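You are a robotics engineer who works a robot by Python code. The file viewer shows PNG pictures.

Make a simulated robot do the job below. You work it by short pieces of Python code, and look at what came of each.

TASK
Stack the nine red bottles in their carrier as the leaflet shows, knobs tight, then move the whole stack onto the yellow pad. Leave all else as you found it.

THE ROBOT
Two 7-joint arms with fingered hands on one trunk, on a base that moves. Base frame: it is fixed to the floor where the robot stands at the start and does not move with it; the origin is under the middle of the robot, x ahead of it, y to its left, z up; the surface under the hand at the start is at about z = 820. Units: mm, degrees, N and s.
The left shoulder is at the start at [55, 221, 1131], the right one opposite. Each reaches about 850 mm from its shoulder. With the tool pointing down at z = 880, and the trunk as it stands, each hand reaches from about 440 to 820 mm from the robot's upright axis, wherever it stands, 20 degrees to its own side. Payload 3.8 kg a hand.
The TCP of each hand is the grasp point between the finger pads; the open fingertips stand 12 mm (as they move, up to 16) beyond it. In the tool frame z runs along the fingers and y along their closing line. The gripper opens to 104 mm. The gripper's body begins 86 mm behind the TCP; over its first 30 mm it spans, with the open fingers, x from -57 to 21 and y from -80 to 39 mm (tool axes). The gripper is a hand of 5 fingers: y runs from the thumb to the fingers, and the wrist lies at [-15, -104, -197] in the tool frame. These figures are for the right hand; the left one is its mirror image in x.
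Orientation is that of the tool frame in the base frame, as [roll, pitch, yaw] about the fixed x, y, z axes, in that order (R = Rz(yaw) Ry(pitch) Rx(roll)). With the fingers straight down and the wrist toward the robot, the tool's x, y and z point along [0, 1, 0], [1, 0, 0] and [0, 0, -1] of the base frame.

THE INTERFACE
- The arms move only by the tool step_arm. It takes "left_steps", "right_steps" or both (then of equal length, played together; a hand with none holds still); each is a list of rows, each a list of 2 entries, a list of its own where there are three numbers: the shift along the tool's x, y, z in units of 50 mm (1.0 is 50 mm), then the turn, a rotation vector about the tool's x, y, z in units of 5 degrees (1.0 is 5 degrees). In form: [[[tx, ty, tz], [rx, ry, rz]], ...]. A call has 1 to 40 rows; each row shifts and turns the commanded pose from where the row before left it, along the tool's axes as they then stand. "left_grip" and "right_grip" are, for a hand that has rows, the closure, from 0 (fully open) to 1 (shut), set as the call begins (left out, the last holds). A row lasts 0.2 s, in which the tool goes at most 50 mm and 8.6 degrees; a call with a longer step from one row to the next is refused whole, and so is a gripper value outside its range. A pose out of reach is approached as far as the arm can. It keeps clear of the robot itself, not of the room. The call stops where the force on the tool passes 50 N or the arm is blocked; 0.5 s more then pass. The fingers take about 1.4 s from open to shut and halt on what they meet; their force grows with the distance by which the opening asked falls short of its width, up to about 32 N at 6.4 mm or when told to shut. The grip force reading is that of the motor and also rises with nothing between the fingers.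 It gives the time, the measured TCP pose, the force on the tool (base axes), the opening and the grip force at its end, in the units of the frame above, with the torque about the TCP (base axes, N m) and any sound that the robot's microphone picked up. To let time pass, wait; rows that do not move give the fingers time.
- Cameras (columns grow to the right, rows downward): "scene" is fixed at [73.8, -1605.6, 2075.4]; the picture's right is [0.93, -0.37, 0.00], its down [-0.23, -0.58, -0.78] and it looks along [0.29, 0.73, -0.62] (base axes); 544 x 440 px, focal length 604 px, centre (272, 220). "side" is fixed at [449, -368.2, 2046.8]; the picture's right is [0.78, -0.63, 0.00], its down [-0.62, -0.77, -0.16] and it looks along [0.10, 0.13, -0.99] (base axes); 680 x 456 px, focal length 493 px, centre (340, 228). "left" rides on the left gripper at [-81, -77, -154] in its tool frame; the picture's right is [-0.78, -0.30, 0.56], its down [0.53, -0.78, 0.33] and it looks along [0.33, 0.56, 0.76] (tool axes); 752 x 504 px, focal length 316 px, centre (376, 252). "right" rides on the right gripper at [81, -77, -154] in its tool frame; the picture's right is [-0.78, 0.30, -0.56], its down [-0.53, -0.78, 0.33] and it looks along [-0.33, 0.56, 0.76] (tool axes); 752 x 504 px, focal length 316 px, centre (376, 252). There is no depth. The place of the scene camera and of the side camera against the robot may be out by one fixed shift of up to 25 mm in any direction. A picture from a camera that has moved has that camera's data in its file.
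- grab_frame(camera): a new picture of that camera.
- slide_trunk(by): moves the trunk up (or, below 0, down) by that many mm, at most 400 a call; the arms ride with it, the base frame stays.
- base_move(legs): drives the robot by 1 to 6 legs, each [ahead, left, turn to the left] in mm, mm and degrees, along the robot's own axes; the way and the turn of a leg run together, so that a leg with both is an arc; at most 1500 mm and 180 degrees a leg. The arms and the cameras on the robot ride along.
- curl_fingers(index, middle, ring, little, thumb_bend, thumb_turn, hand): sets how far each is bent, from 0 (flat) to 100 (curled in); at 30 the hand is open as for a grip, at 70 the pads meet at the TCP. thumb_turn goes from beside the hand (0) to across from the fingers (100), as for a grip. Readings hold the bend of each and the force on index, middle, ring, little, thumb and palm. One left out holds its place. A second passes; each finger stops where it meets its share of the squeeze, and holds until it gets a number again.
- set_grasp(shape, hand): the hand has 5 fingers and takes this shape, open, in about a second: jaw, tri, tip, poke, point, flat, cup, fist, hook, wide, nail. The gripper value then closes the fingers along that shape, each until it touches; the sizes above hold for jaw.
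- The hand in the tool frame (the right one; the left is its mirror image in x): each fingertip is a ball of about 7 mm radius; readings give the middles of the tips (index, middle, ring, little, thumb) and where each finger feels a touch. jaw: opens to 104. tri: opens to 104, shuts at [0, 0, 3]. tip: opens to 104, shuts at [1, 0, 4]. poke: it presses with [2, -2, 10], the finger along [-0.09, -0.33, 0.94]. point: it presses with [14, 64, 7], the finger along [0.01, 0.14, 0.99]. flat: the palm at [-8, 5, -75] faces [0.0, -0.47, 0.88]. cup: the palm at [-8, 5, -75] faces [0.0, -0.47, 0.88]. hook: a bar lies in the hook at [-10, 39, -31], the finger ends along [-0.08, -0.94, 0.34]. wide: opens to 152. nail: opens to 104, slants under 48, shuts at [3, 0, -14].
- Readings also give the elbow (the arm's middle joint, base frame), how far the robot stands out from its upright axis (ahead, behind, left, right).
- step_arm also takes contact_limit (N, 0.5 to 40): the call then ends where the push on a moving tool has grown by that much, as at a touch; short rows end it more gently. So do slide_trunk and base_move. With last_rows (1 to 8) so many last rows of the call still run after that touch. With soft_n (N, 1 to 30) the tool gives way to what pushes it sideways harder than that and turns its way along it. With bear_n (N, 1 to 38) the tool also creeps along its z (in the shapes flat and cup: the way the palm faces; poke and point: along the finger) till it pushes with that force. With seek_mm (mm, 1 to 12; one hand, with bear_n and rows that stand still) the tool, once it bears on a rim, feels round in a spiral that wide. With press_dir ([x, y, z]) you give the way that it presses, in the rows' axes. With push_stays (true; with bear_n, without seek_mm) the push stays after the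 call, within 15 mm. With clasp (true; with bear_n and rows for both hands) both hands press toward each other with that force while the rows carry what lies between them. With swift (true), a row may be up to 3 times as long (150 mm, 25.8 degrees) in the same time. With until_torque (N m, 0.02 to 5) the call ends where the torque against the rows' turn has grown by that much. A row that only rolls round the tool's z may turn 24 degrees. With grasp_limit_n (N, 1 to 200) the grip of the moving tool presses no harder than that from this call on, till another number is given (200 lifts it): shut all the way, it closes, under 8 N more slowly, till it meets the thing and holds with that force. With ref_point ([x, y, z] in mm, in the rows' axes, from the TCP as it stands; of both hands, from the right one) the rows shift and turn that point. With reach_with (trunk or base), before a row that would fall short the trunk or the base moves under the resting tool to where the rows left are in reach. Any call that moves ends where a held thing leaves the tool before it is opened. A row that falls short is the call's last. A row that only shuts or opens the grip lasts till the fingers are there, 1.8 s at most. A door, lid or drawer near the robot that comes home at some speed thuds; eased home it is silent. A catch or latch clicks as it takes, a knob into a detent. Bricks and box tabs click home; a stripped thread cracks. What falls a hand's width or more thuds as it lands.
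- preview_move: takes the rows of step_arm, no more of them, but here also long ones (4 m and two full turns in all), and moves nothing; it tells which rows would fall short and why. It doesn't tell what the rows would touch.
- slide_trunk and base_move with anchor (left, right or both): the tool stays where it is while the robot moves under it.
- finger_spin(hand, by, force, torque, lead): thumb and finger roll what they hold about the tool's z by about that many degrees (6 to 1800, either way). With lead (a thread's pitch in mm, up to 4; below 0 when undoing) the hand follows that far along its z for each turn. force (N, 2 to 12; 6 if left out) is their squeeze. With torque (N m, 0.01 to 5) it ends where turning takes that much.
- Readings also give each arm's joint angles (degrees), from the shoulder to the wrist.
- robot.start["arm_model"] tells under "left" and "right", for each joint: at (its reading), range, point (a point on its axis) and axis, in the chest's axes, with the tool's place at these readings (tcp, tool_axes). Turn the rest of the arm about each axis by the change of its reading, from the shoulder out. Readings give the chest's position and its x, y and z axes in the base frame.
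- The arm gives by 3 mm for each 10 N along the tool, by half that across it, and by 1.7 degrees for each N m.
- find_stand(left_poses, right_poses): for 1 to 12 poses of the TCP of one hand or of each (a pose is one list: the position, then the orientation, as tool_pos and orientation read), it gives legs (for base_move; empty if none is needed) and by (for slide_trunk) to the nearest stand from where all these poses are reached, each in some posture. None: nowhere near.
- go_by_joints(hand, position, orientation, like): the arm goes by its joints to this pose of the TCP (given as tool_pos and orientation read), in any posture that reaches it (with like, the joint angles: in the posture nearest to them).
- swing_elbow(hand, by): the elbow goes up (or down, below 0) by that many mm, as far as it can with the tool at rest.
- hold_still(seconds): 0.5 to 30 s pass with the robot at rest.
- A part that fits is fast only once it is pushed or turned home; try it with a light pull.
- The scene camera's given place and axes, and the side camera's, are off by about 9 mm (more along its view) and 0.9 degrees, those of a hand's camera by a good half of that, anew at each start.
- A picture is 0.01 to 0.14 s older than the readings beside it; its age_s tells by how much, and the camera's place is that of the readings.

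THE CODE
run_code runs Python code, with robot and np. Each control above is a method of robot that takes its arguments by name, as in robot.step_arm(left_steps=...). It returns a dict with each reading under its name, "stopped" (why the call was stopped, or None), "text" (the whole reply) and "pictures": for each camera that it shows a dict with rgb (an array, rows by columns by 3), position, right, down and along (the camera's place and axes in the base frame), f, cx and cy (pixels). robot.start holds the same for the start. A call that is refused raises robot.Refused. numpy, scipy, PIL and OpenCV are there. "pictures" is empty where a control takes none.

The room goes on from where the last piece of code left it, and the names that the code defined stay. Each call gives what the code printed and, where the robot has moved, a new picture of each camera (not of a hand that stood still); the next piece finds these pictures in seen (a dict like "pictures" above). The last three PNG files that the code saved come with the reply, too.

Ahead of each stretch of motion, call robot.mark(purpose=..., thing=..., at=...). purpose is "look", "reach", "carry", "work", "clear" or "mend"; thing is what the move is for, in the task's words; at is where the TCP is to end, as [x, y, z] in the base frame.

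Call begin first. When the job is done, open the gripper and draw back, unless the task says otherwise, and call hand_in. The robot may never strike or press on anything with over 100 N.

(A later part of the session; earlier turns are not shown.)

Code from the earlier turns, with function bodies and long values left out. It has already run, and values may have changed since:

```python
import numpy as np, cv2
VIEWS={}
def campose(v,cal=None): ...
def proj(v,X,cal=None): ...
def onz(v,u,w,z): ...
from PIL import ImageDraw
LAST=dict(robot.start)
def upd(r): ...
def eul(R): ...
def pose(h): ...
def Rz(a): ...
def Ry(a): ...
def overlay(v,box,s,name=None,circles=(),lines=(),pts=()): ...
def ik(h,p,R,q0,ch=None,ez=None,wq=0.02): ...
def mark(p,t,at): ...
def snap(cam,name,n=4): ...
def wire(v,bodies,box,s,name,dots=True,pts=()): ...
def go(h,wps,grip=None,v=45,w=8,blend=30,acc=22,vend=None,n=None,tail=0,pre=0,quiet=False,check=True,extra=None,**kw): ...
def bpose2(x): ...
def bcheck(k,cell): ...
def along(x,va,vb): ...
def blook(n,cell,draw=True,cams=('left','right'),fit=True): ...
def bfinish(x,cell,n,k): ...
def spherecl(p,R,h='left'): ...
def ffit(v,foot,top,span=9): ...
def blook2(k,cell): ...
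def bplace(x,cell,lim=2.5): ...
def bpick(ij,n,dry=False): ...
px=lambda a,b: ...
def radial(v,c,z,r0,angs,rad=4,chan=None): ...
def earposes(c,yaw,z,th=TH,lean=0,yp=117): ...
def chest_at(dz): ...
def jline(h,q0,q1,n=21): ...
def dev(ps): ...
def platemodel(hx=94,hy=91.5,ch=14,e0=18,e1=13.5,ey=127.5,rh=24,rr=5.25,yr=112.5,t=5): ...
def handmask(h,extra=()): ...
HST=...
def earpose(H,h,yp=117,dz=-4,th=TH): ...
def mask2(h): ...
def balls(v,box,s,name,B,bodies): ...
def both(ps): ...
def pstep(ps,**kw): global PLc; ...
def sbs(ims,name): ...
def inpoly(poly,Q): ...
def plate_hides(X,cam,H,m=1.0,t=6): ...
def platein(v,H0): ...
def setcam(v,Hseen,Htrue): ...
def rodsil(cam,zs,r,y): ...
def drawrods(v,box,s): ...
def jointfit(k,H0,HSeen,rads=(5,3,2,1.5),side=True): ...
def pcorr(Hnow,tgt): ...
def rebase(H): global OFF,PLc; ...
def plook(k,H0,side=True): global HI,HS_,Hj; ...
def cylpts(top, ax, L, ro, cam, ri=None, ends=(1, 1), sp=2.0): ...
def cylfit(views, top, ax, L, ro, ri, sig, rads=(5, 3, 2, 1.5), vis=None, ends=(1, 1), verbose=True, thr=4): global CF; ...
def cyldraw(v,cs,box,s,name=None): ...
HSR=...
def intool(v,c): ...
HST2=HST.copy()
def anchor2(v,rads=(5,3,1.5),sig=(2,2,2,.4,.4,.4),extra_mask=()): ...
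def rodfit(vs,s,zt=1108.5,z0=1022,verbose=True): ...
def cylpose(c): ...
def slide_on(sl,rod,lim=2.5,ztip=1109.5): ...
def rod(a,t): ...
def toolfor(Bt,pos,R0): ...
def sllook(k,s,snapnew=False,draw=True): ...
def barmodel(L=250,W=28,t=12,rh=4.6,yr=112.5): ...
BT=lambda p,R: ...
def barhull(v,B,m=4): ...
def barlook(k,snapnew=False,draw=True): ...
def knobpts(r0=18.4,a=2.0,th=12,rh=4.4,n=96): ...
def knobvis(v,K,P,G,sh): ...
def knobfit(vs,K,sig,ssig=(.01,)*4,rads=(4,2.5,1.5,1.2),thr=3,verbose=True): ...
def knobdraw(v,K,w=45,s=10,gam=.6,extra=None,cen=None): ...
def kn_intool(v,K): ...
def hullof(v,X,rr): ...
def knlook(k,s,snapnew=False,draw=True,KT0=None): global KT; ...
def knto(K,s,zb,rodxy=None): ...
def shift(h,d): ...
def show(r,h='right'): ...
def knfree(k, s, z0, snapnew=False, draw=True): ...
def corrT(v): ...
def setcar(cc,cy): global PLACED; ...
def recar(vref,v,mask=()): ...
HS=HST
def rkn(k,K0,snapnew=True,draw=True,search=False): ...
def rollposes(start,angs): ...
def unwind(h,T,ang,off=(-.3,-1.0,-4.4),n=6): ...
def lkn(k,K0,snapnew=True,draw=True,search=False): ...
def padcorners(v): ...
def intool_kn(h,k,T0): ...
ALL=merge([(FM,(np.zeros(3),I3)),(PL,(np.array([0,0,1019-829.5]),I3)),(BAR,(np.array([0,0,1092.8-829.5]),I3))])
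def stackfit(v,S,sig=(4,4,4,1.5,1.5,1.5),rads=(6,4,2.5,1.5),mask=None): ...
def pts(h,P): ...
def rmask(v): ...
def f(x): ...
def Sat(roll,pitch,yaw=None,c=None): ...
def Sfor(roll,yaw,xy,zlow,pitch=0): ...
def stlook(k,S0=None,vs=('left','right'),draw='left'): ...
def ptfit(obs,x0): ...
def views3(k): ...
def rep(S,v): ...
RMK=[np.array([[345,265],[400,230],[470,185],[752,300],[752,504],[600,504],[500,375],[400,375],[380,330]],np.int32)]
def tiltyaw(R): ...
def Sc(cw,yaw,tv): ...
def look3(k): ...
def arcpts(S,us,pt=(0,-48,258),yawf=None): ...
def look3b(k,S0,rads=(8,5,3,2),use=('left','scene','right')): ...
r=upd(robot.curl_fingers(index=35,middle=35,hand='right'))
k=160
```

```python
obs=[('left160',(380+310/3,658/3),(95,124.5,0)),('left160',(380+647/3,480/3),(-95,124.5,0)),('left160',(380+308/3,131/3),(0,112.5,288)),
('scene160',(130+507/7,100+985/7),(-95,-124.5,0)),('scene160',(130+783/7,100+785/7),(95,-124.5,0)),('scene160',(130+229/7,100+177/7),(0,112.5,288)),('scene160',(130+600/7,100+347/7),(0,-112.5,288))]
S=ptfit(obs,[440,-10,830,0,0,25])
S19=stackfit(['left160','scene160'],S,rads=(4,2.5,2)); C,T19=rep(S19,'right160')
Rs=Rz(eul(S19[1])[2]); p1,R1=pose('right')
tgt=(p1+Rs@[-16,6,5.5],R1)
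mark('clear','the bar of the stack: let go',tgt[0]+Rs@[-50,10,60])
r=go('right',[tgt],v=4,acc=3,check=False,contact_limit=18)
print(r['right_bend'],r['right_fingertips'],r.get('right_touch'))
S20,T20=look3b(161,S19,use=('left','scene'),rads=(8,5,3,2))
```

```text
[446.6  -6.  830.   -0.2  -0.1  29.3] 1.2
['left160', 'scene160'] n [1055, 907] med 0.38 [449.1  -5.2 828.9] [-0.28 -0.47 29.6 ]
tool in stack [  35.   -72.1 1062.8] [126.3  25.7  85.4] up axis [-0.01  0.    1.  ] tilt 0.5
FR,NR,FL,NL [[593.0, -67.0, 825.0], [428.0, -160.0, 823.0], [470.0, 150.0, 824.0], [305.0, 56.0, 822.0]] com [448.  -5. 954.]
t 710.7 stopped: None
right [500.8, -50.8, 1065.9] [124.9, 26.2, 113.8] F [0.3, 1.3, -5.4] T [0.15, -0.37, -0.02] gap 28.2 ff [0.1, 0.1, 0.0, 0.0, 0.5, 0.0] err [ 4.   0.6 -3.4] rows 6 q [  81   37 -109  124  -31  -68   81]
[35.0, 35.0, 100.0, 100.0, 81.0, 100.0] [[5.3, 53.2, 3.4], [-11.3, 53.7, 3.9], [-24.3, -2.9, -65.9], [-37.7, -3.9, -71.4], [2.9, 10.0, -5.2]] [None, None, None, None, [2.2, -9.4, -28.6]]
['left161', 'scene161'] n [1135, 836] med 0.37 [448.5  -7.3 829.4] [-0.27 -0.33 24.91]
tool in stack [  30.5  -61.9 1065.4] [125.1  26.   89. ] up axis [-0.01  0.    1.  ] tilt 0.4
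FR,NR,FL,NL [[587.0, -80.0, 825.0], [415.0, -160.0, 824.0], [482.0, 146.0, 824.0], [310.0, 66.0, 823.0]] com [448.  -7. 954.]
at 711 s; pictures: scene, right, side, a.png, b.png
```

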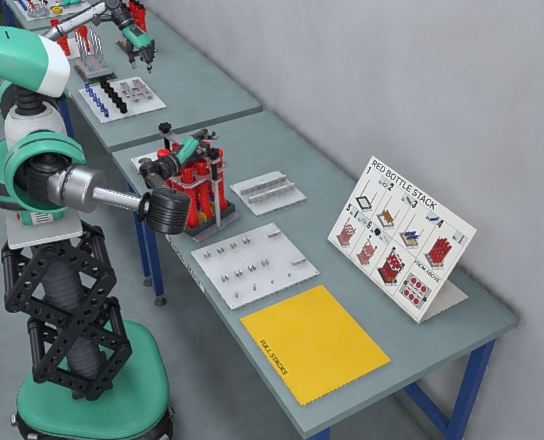

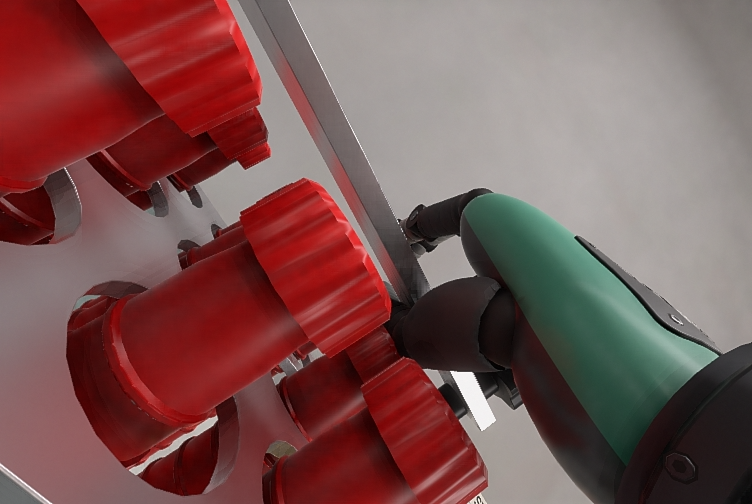

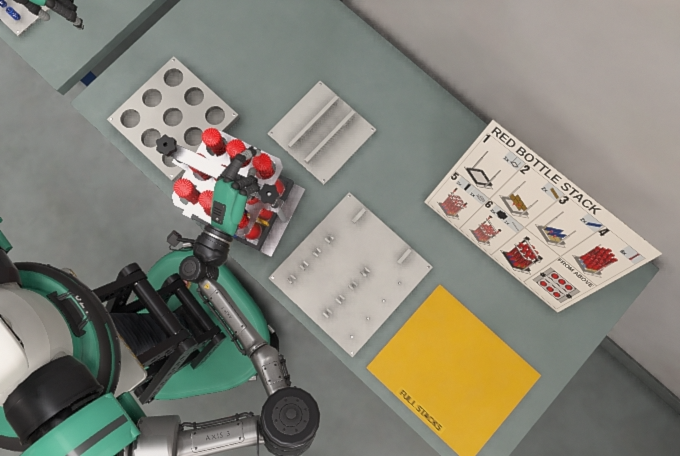

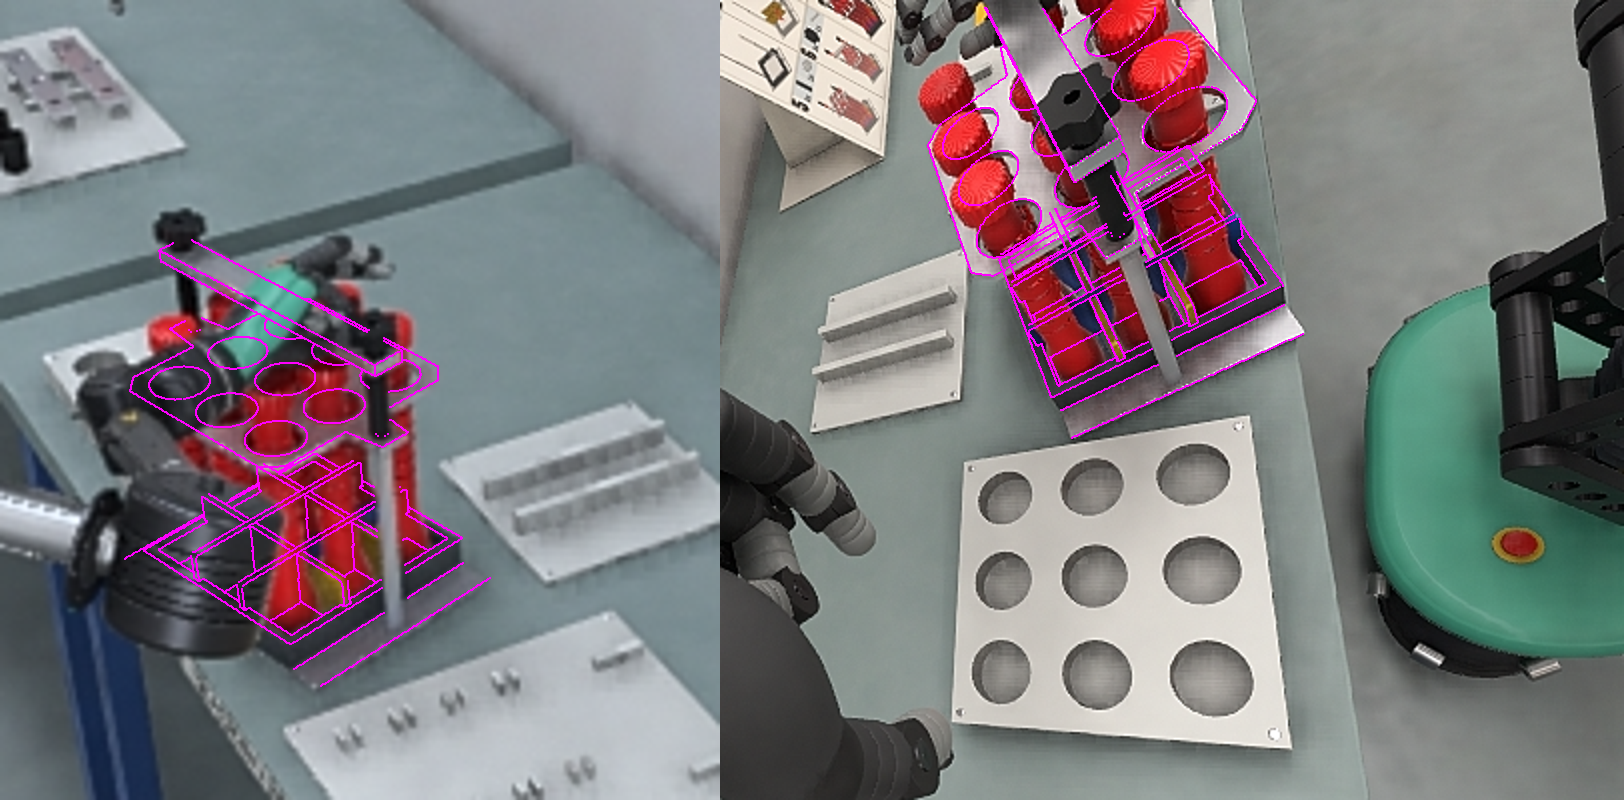

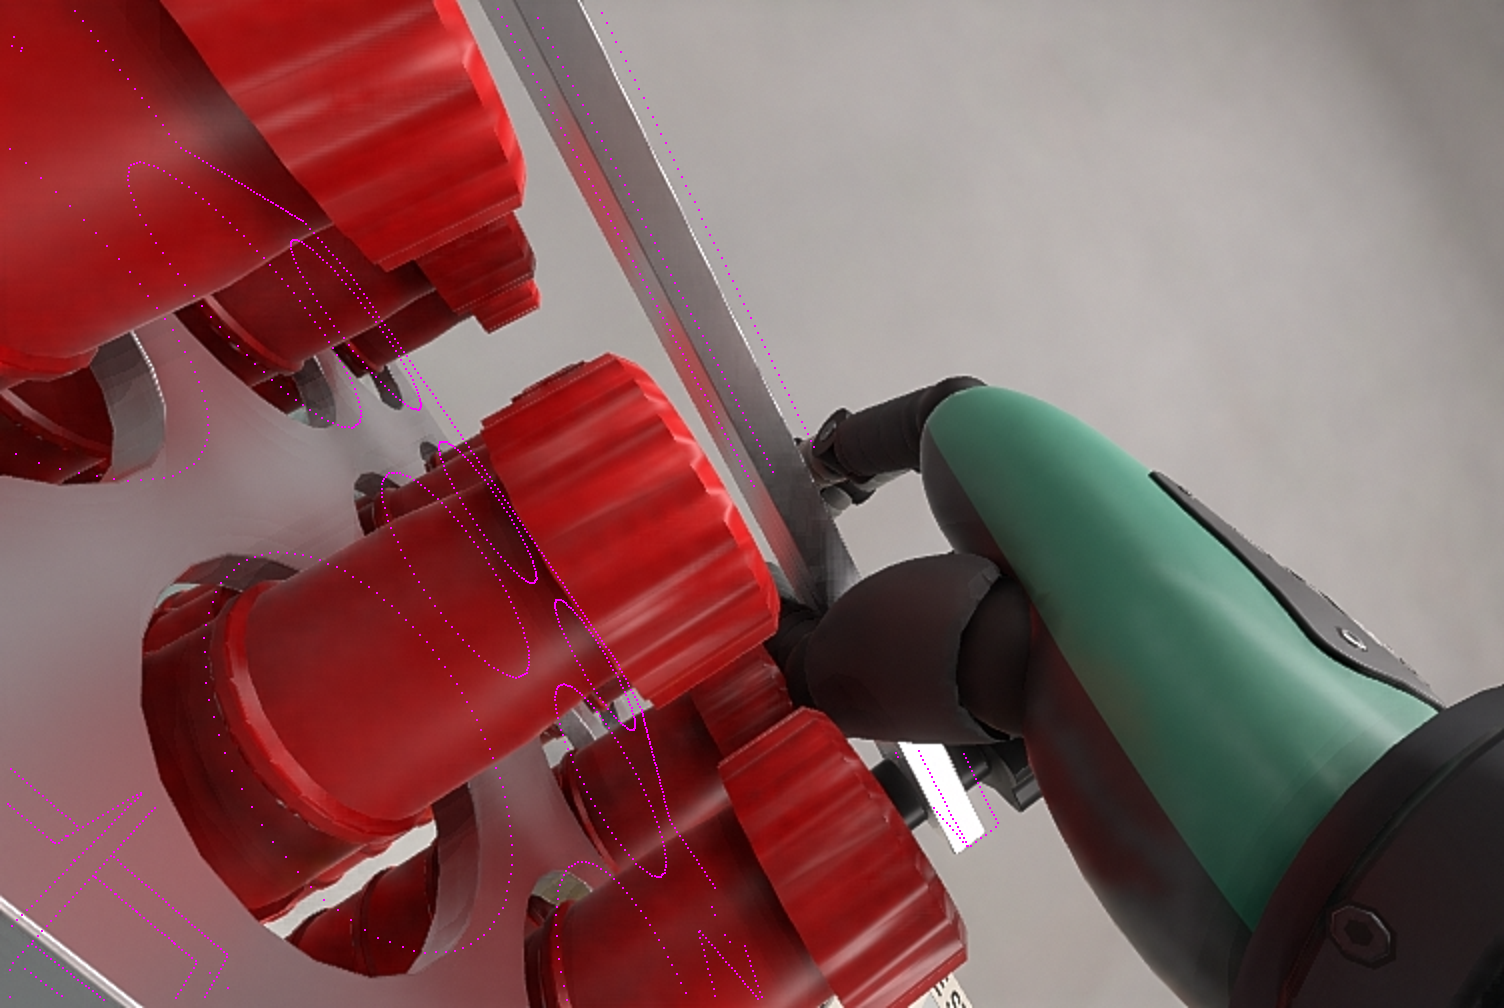

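```python
Rs=Rz(24.9); p1,R1=pose('right'); IP=np.array([3,-12,-22.])
ipw=p1+R1@IP
def about(d,ang): 
    R=Rs@Ry(ang)@Rs.T@R1; return (ipw+Rs@np.array(d,float)-R@IP,R)
wps=[about([-18,2,0.5],11),about([-34,3,2],15)]
q=np.array(LAST['right_joint angles'])
for w in wps:
    q,e=ik('right',w[0],w[1],q); print(q.round(0),round(e,1))
r=go('right',wps,v=4.5,w=2.5,acc=3,check=False,contact_limit=14)
print(r['right_bend'],r['right_fingertips'],r.get('right_touch'))
S21,T21=look3b(162,S20,use=('left','scene'),rads=(8,5,3,2))
print((T21[0]+np.array(r['right_fingertips'])@T21[1].T+[0,0,829.5]).round(1))
```

```text
[  86.   38. -107.  129.  -13.  -67.   74.] 0.0
[  88.   39. -107.  132.   -7.  -68.   72.] 0.0
t 716.3 stopped: None
right [470.0, -63.2, 1058.5] [139.8, 25.8, 120.6] F [-0.3, -0.6, -7.2] T [0.24, -0.58, 0.08] gap 27.4 ff [0.0, 0.0, 0.0, 0.1, 0.5, 0.1] err [ 2.3 -0.3 -3. ] rows 9 q [  87   40 -107  132  -10  -68   72]
[35.0, 35.0, 100.0, 100.0, 80.0, 100.0] [[5.3, 53.2, 3.4], [-11.3, 53.7, 3.9], [-24.3, -2.9, -65.9], [-37.7, -3.9, -71.4], [4.0, 11.2, -5.8]] [None, None, None, None, [0.6, -15.1, -27.8]]
['left162', 'scene162'] n [481, 826] med 0.83 [444.2 -19.3 825.2] [-2.01  1.12 19.89]
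tool in stack [   5.4  -55.8 1061.9] [138.1  24.2 100.1] up axis [0.01 0.04 1.  ] tilt 2.3
FR,NR,FL,NL [[576.0, -104.0, 822.0], [397.0, -169.0, 826.0], [491.0, 130.0, 813.0], [312.0, 65.0, 817.0]] com [445. -14. 950.]
[[  43.4  -30.4 1089.9]
 [  46.7  -45.2 1096.6]
 [ -39.6  -66.7 1114.9]
 [ -42.1  -78.1 1123.5]
 [   8.3  -46.6 1071.1]]
at 717 s; pictures: scene, right, side, a.png, b.png
```

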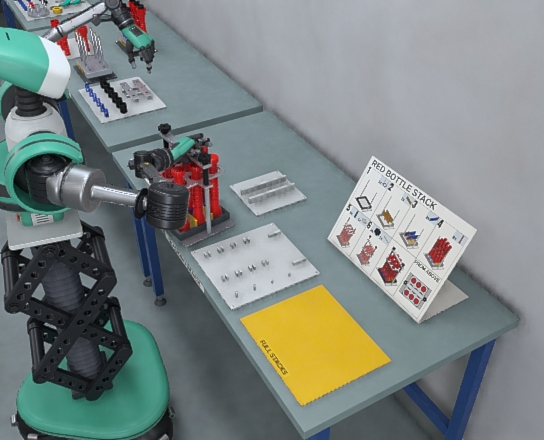

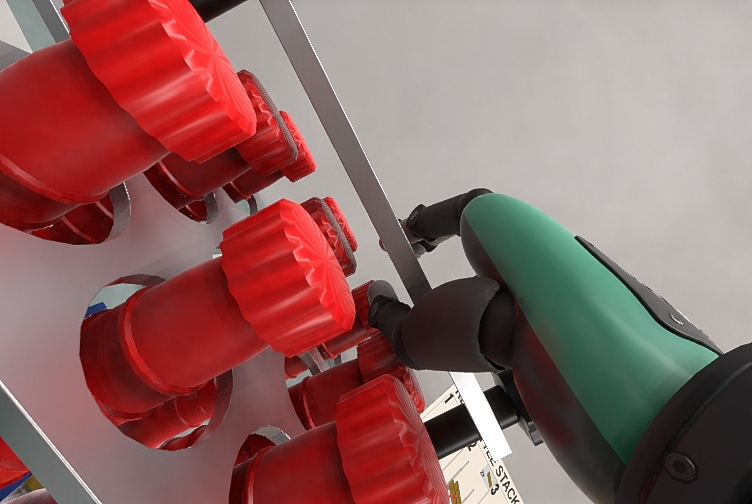

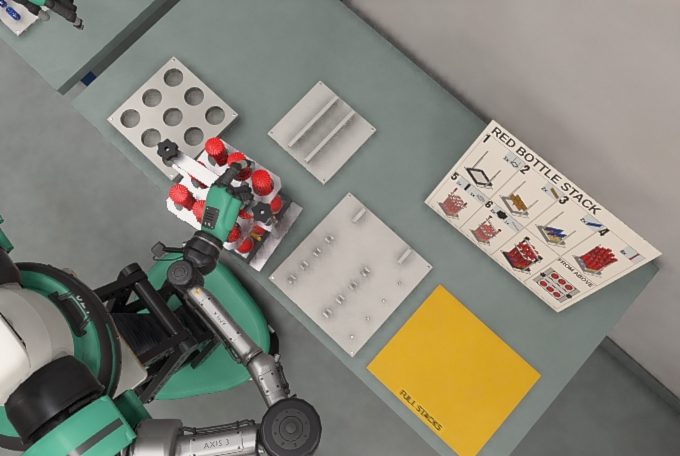

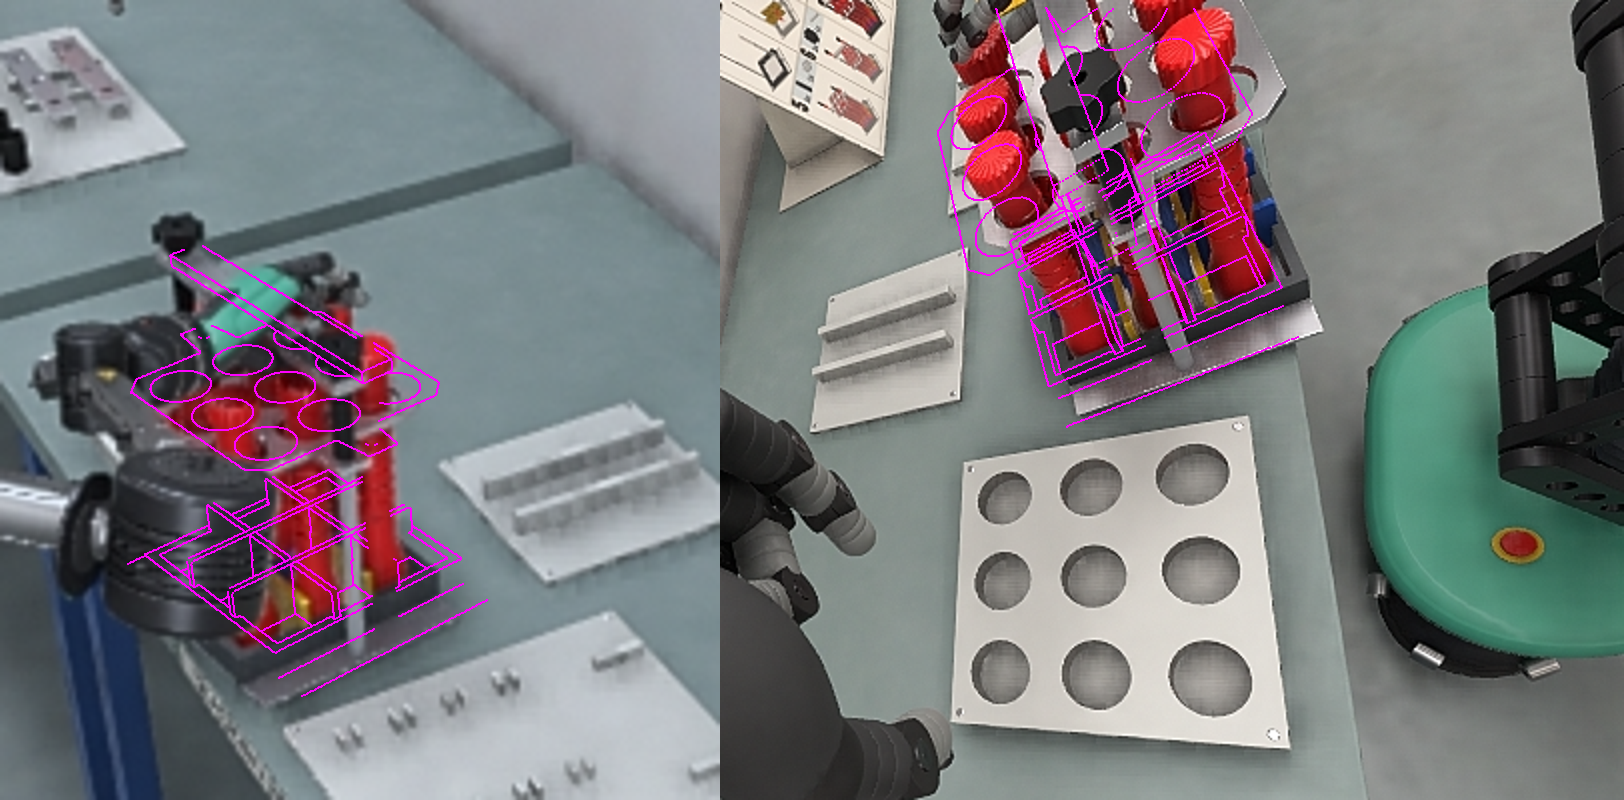

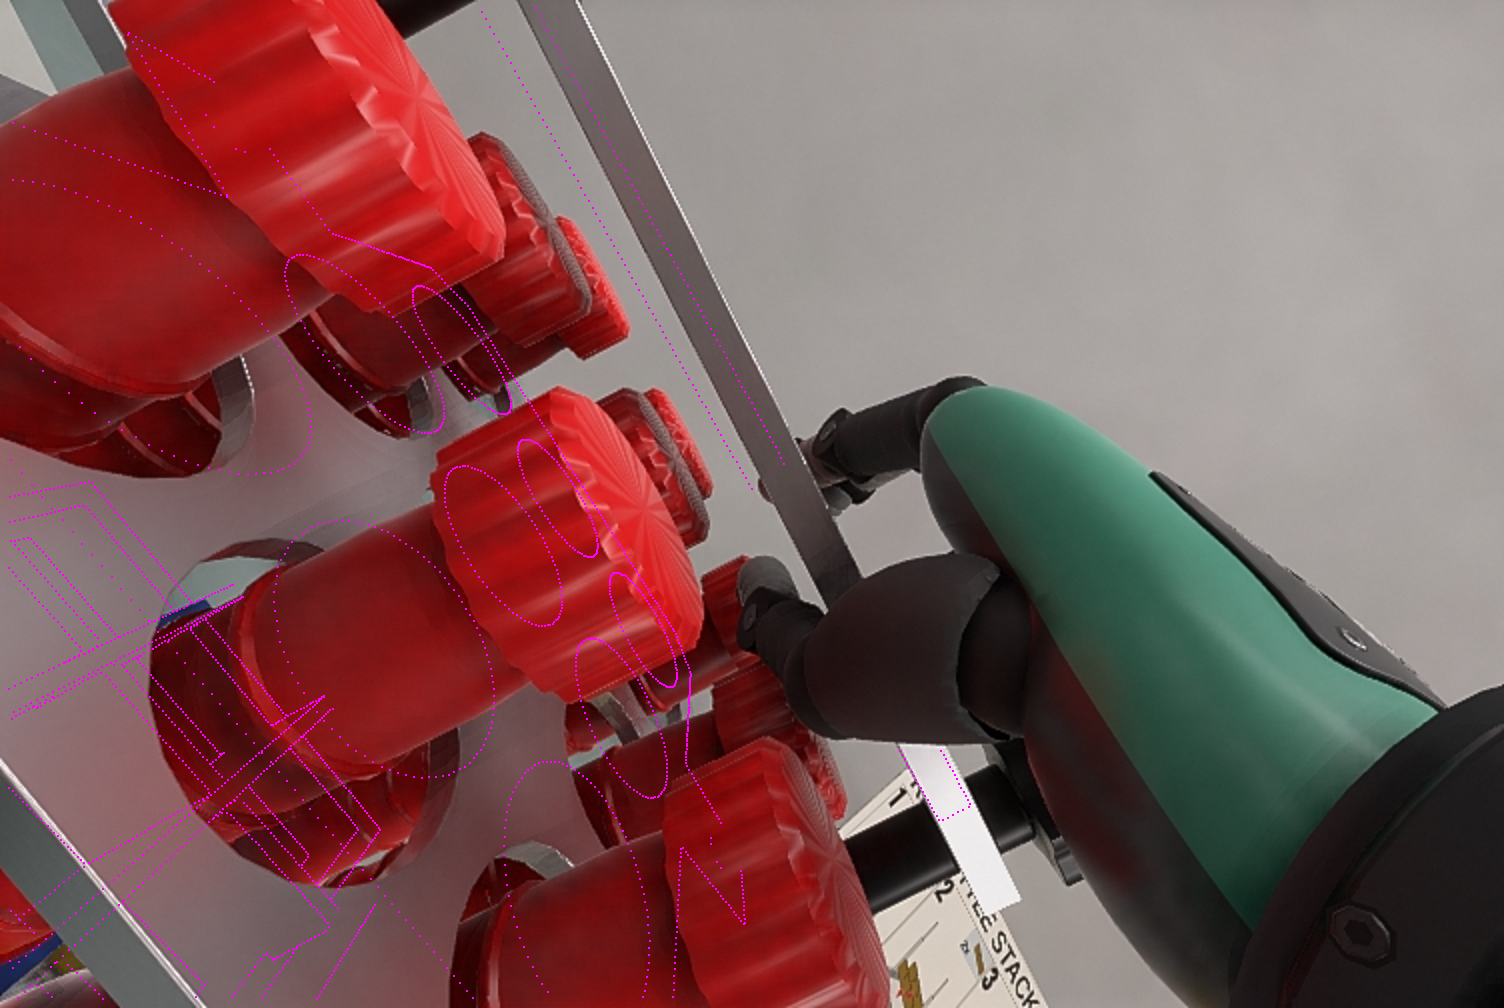

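```python
obs=[('left162',(300+(1078-720)/2,413/2),(95,124.5,0)),('left162',(300+(1323-720)/2,331/2),(-95,124.5,0)),('left162',(300+(1080-720)/2,75/2),(0,112.5,288)),
('scene162',(120+258/4,70+703/4),(-95,-124.5,0)),('scene162',(120+463/4,70+620/4),(95,-124.5,0)),('scene162',(120+178/4,70+225/4),(0,112.5,288))]
S=ptfit(obs,[430,-20,830,0,0,15])
S21=stackfit(['left162','scene162'],S,rads=(5,3,2)); C,T21=rep(S21,'right162')
S21b=stackfit(['right162'],(S21[0]-[0,0,3],S21[1]),rads=(10,6,3,2)); C,T21b=rep(S21b,'right162')
print((T21b[0]+np.array(r['right_fingertips'])@T21b[1].T+[0,0,829.5]).round(1))
sbs([wire('scene162',[(ALL,S21)],(120,70,300,270),4,'a.png'),wire('left162',[(ALL,S21)],(300,0,752,400),2,'a.png')],'a.png'); wire('right162',[(ALL,S21b)],(0,0,752,504),2,'b.png')
snap('side','side162',1); snap('scene','scene162b',1); sbs([overlay('side162',(150,120,320,290),5),overlay('scene162b',(130,100,270,260),5)],'c.png');
```

```text
[421.3 -24.5 831.5  -0.1   0.8  15.8] 1.0
['left162', 'scene162'] n [951, 912] med 0.43 [423.7 -23.2 830.5] [-0.16  0.83 16.95]
tool in stack [  29.8  -49.9 1058.6] [138.8  26.  103.3] up axis [0.01 0.01 1.  ] tilt 0.8
FR,NR,FL,NL [[551.0, -115.0, 824.0], [369.0, -170.0, 827.0], [478.0, 124.0, 823.0], [296.0, 68.0, 826.0]] com [425. -22. 956.]
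['right162'] n [157] med 0.47 [420.7 -22.8 829.2] [-0.14  1.21 17.16]
tool in stack [  30.9  -51.2 1060.1] [138.4  26.1 102.9] up axis [0.02 0.01 1.  ] tilt 1.2
FR,NR,FL,NL [[548.0, -114.0, 822.0], [367.0, -170.0, 826.0], [475.0, 124.0, 821.0], [293.0, 68.0, 825.0]] com [423. -22. 954.]
[[  67.5  -23.1 1087.3]
 [  71.5  -37.5 1094.5]
 [ -13.7  -62.5 1113.3]
 [ -15.7  -73.7 1122.3]
 [  33.3  -41.7 1068.9]]
at 720 s; pictures: a.png, b.png, c.png
```

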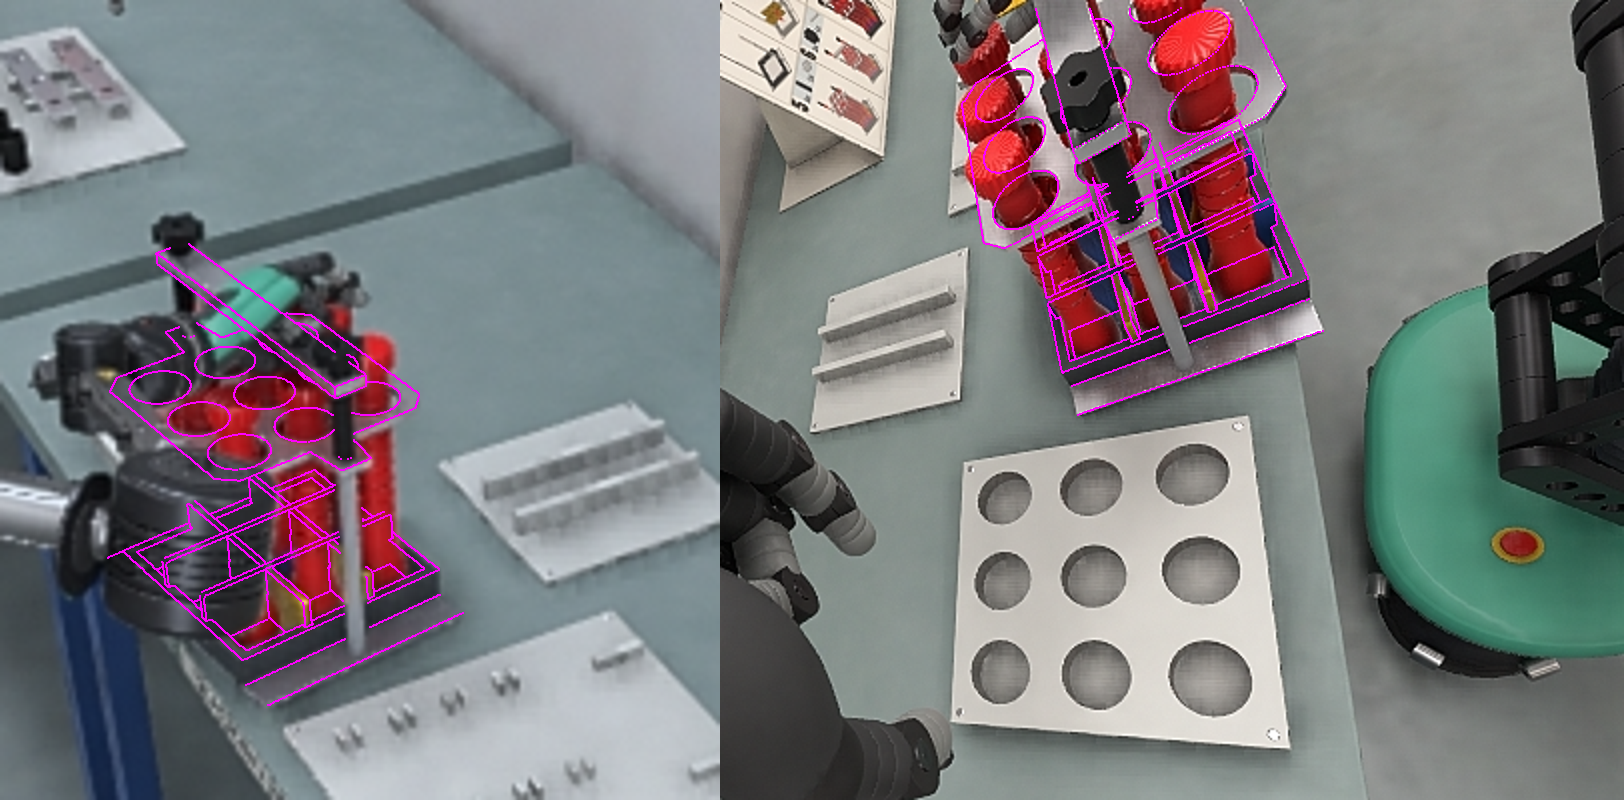

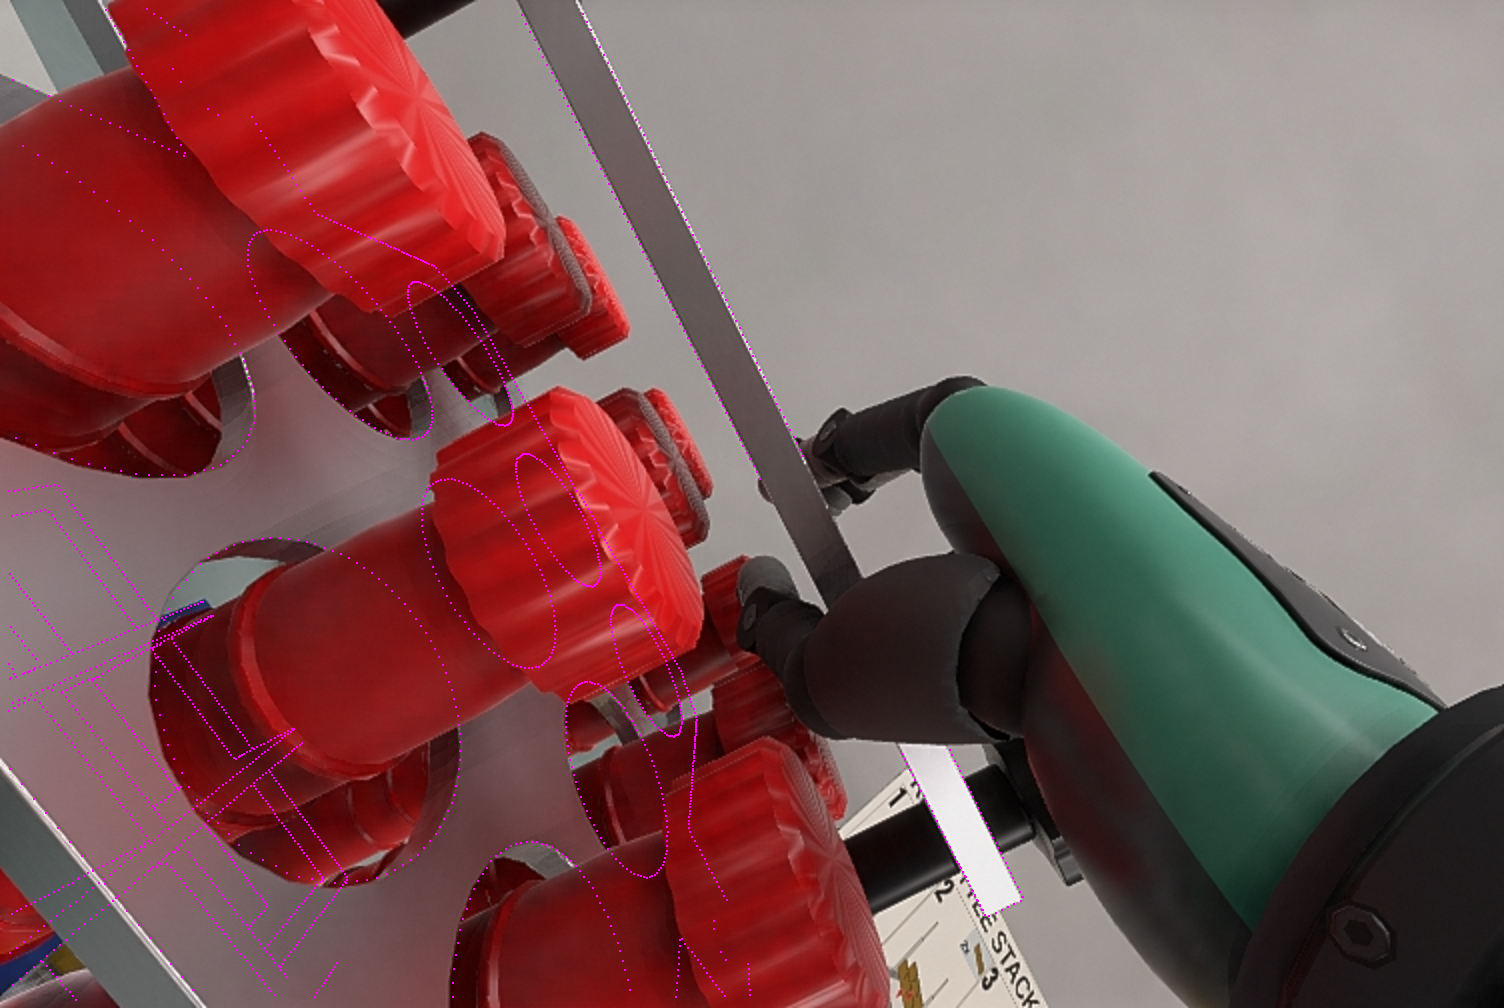

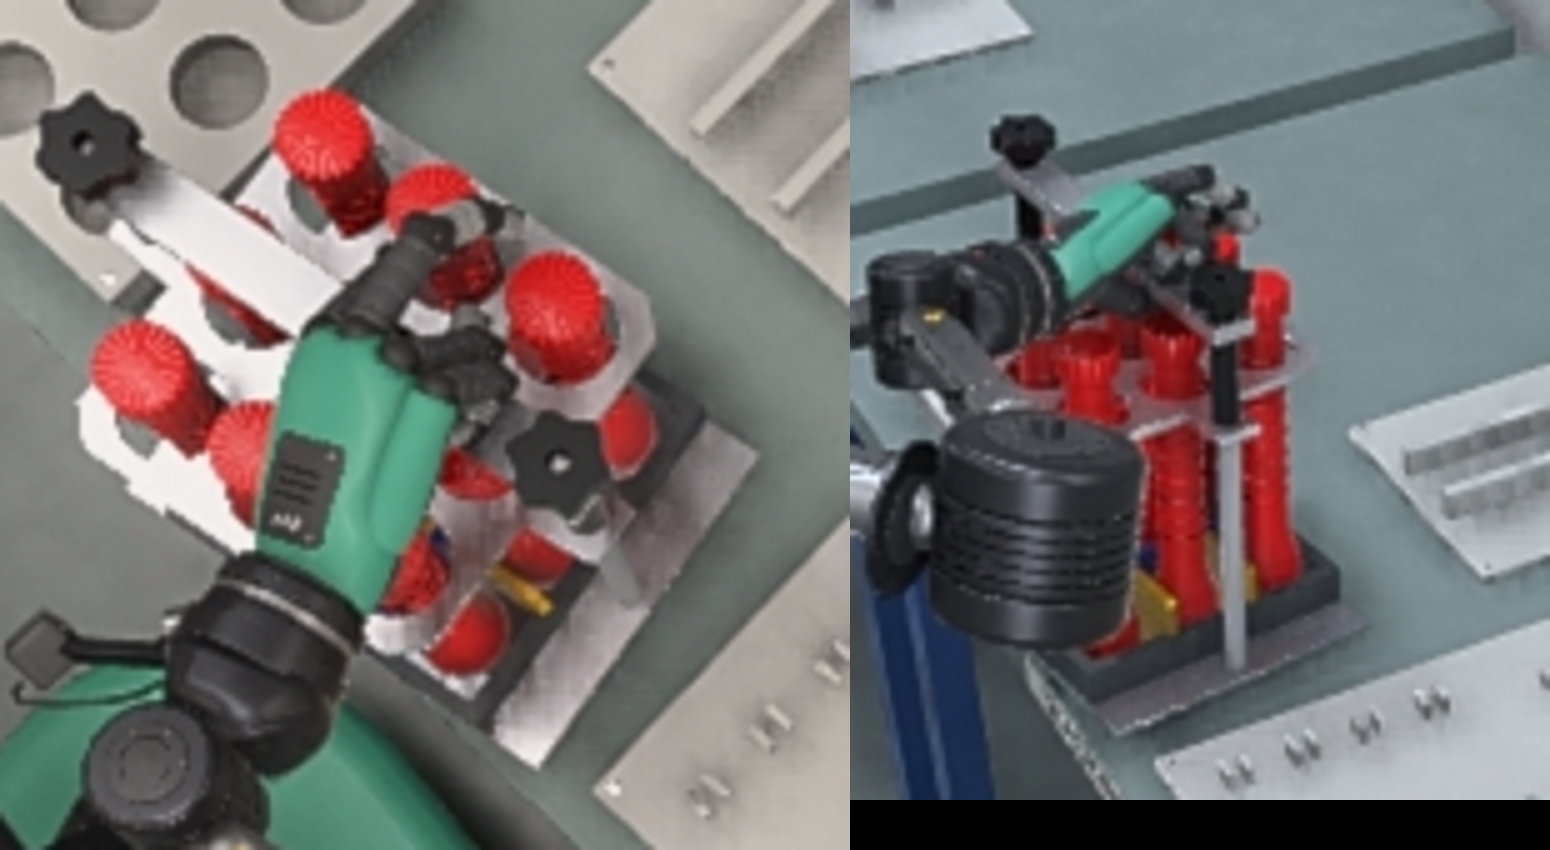

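```python
def instack(v,S,uv,z):
    cp,cR,_=campose(v); V=VIEWS[v]
    X=onz(v,uv,0.) if False else None
    a=onz(v,uv,1000.); d=np.append(a[:2],1000.)-cp if len(a)==2 else a-cp
    o=S[1].T@(cp-S[0]); dd=S[1].T@d; t=(z-829.5-o[2])/dd[2]; return o+t*dd+[0,0,829.5]
im=overlay('right162',(320,250,480,450),6); d=ImageDraw.Draw(im)
def circ(d,v,S,c,rad,z,box,s,col):
    a=np.linspace(0,2*np.pi,80); X=S[0]+np.c_[c[0]+rad*np.cos(a),c[1]+rad*np.sin(a),0*a+z-829.5]@S[1].T
    for u,w in proj(v,X): d.ellipse([(u-box[0])*s-1.5,(w-box[1])*s-1.5,(u-box[0])*s+1.5,(w-box[1])*s+1.5],fill=col)
for c in [(0,-56),(0,0),(-56,-56),(56,-56)]:
    circ(d,'right162',S21b,c,16,1064,(320,250),6,(0,255,255))
circ(d,'right162',S21b,(0,-66),16,1064,(320,250),6,(255,255,0))
im.save('a.png')
```

```text
(v, u, w, z)
at 720 s; pictures: a.png
```

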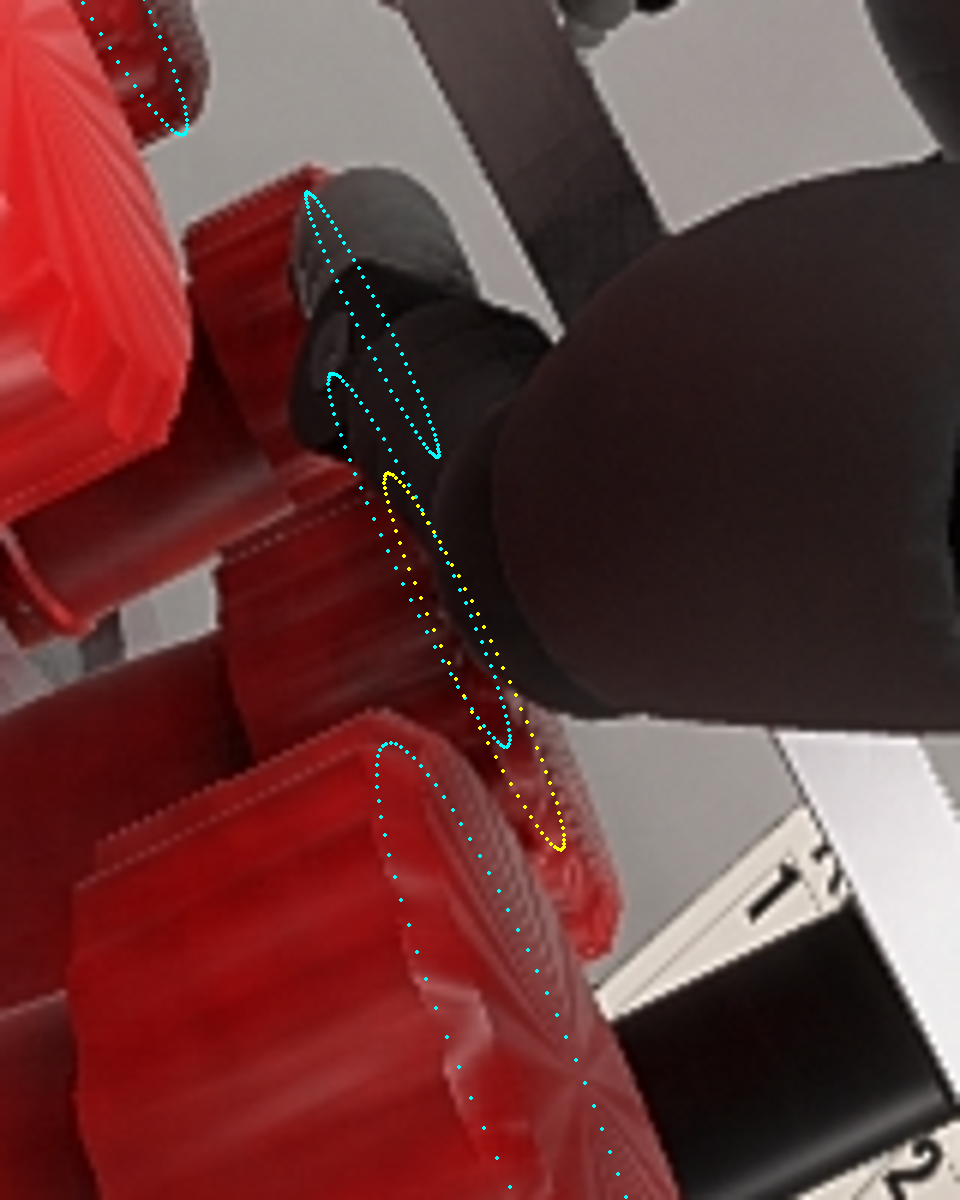

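```python
r=upd(robot.curl_fingers(thumb_turn=78,thumb_bend=75,hand='right'))
def st(r,h='right'): print(r['clock'],r['stopped'],r[h+'_tool_pos'],r[h+'_orientation'],'F',r[h+'_ft_force'],'T',r[h+'_torque'],r[h+'_bend'],r[h+'_finger forces'],r[h+'_fingertips'],r.get(h+'_touch'))
st(r)
S22,T22=look3b(163,S21,use=('left','scene'),rads=(8,5,3,2))
print((T22[0]+np.array(r['right_fingertips'])@T22[1].T+[0,0,829.5]).round(1))
```

```text
723.7 None [464.9, -63.0, 1063.0] [141.1, 25.6, 121.1] F [-9.2, -3.9, 1.0] T [0.09, -0.05, 0.1] [35.0, 35.0, 100.0, 100.0, 75.0, 84.0] [0.1, 0.1, 0.1, 0.1, 0.0, 0.0] [[5.3, 53.2, 3.4], [-11.3, 53.7, 3.9], [-24.3, -2.9, -65.9], [-37.7, -3.9, -71.4], [28.3, -2.3, -2.4]] None
['left163', 'scene163'] n [883, 1031] med 0.44 [416.3 -23.4 828.8] [-0.07  0.6  17.91]
tool in stack [  31.2  -51.8 1062.8] [140.2  25.7 102.9] up axis [0.01 0.   1.  ] tilt 0.6
FR,NR,FL,NL [[545.0, -113.0, 822.0], [364.0, -171.0, 824.0], [468.0, 124.0, 822.0], [288.0, 66.0, 824.0]] com [417. -23. 954.]
[[  69.1  -24.2 1088.9]
 [  73.1  -38.6 1096. ]
 [ -11.9  -62.4 1117.3]
 [ -13.7  -73.6 1126.4]
 [  22.3  -27.5 1050.9]]
at 724 s; pictures: scene, right, side, a.png, b.png
```

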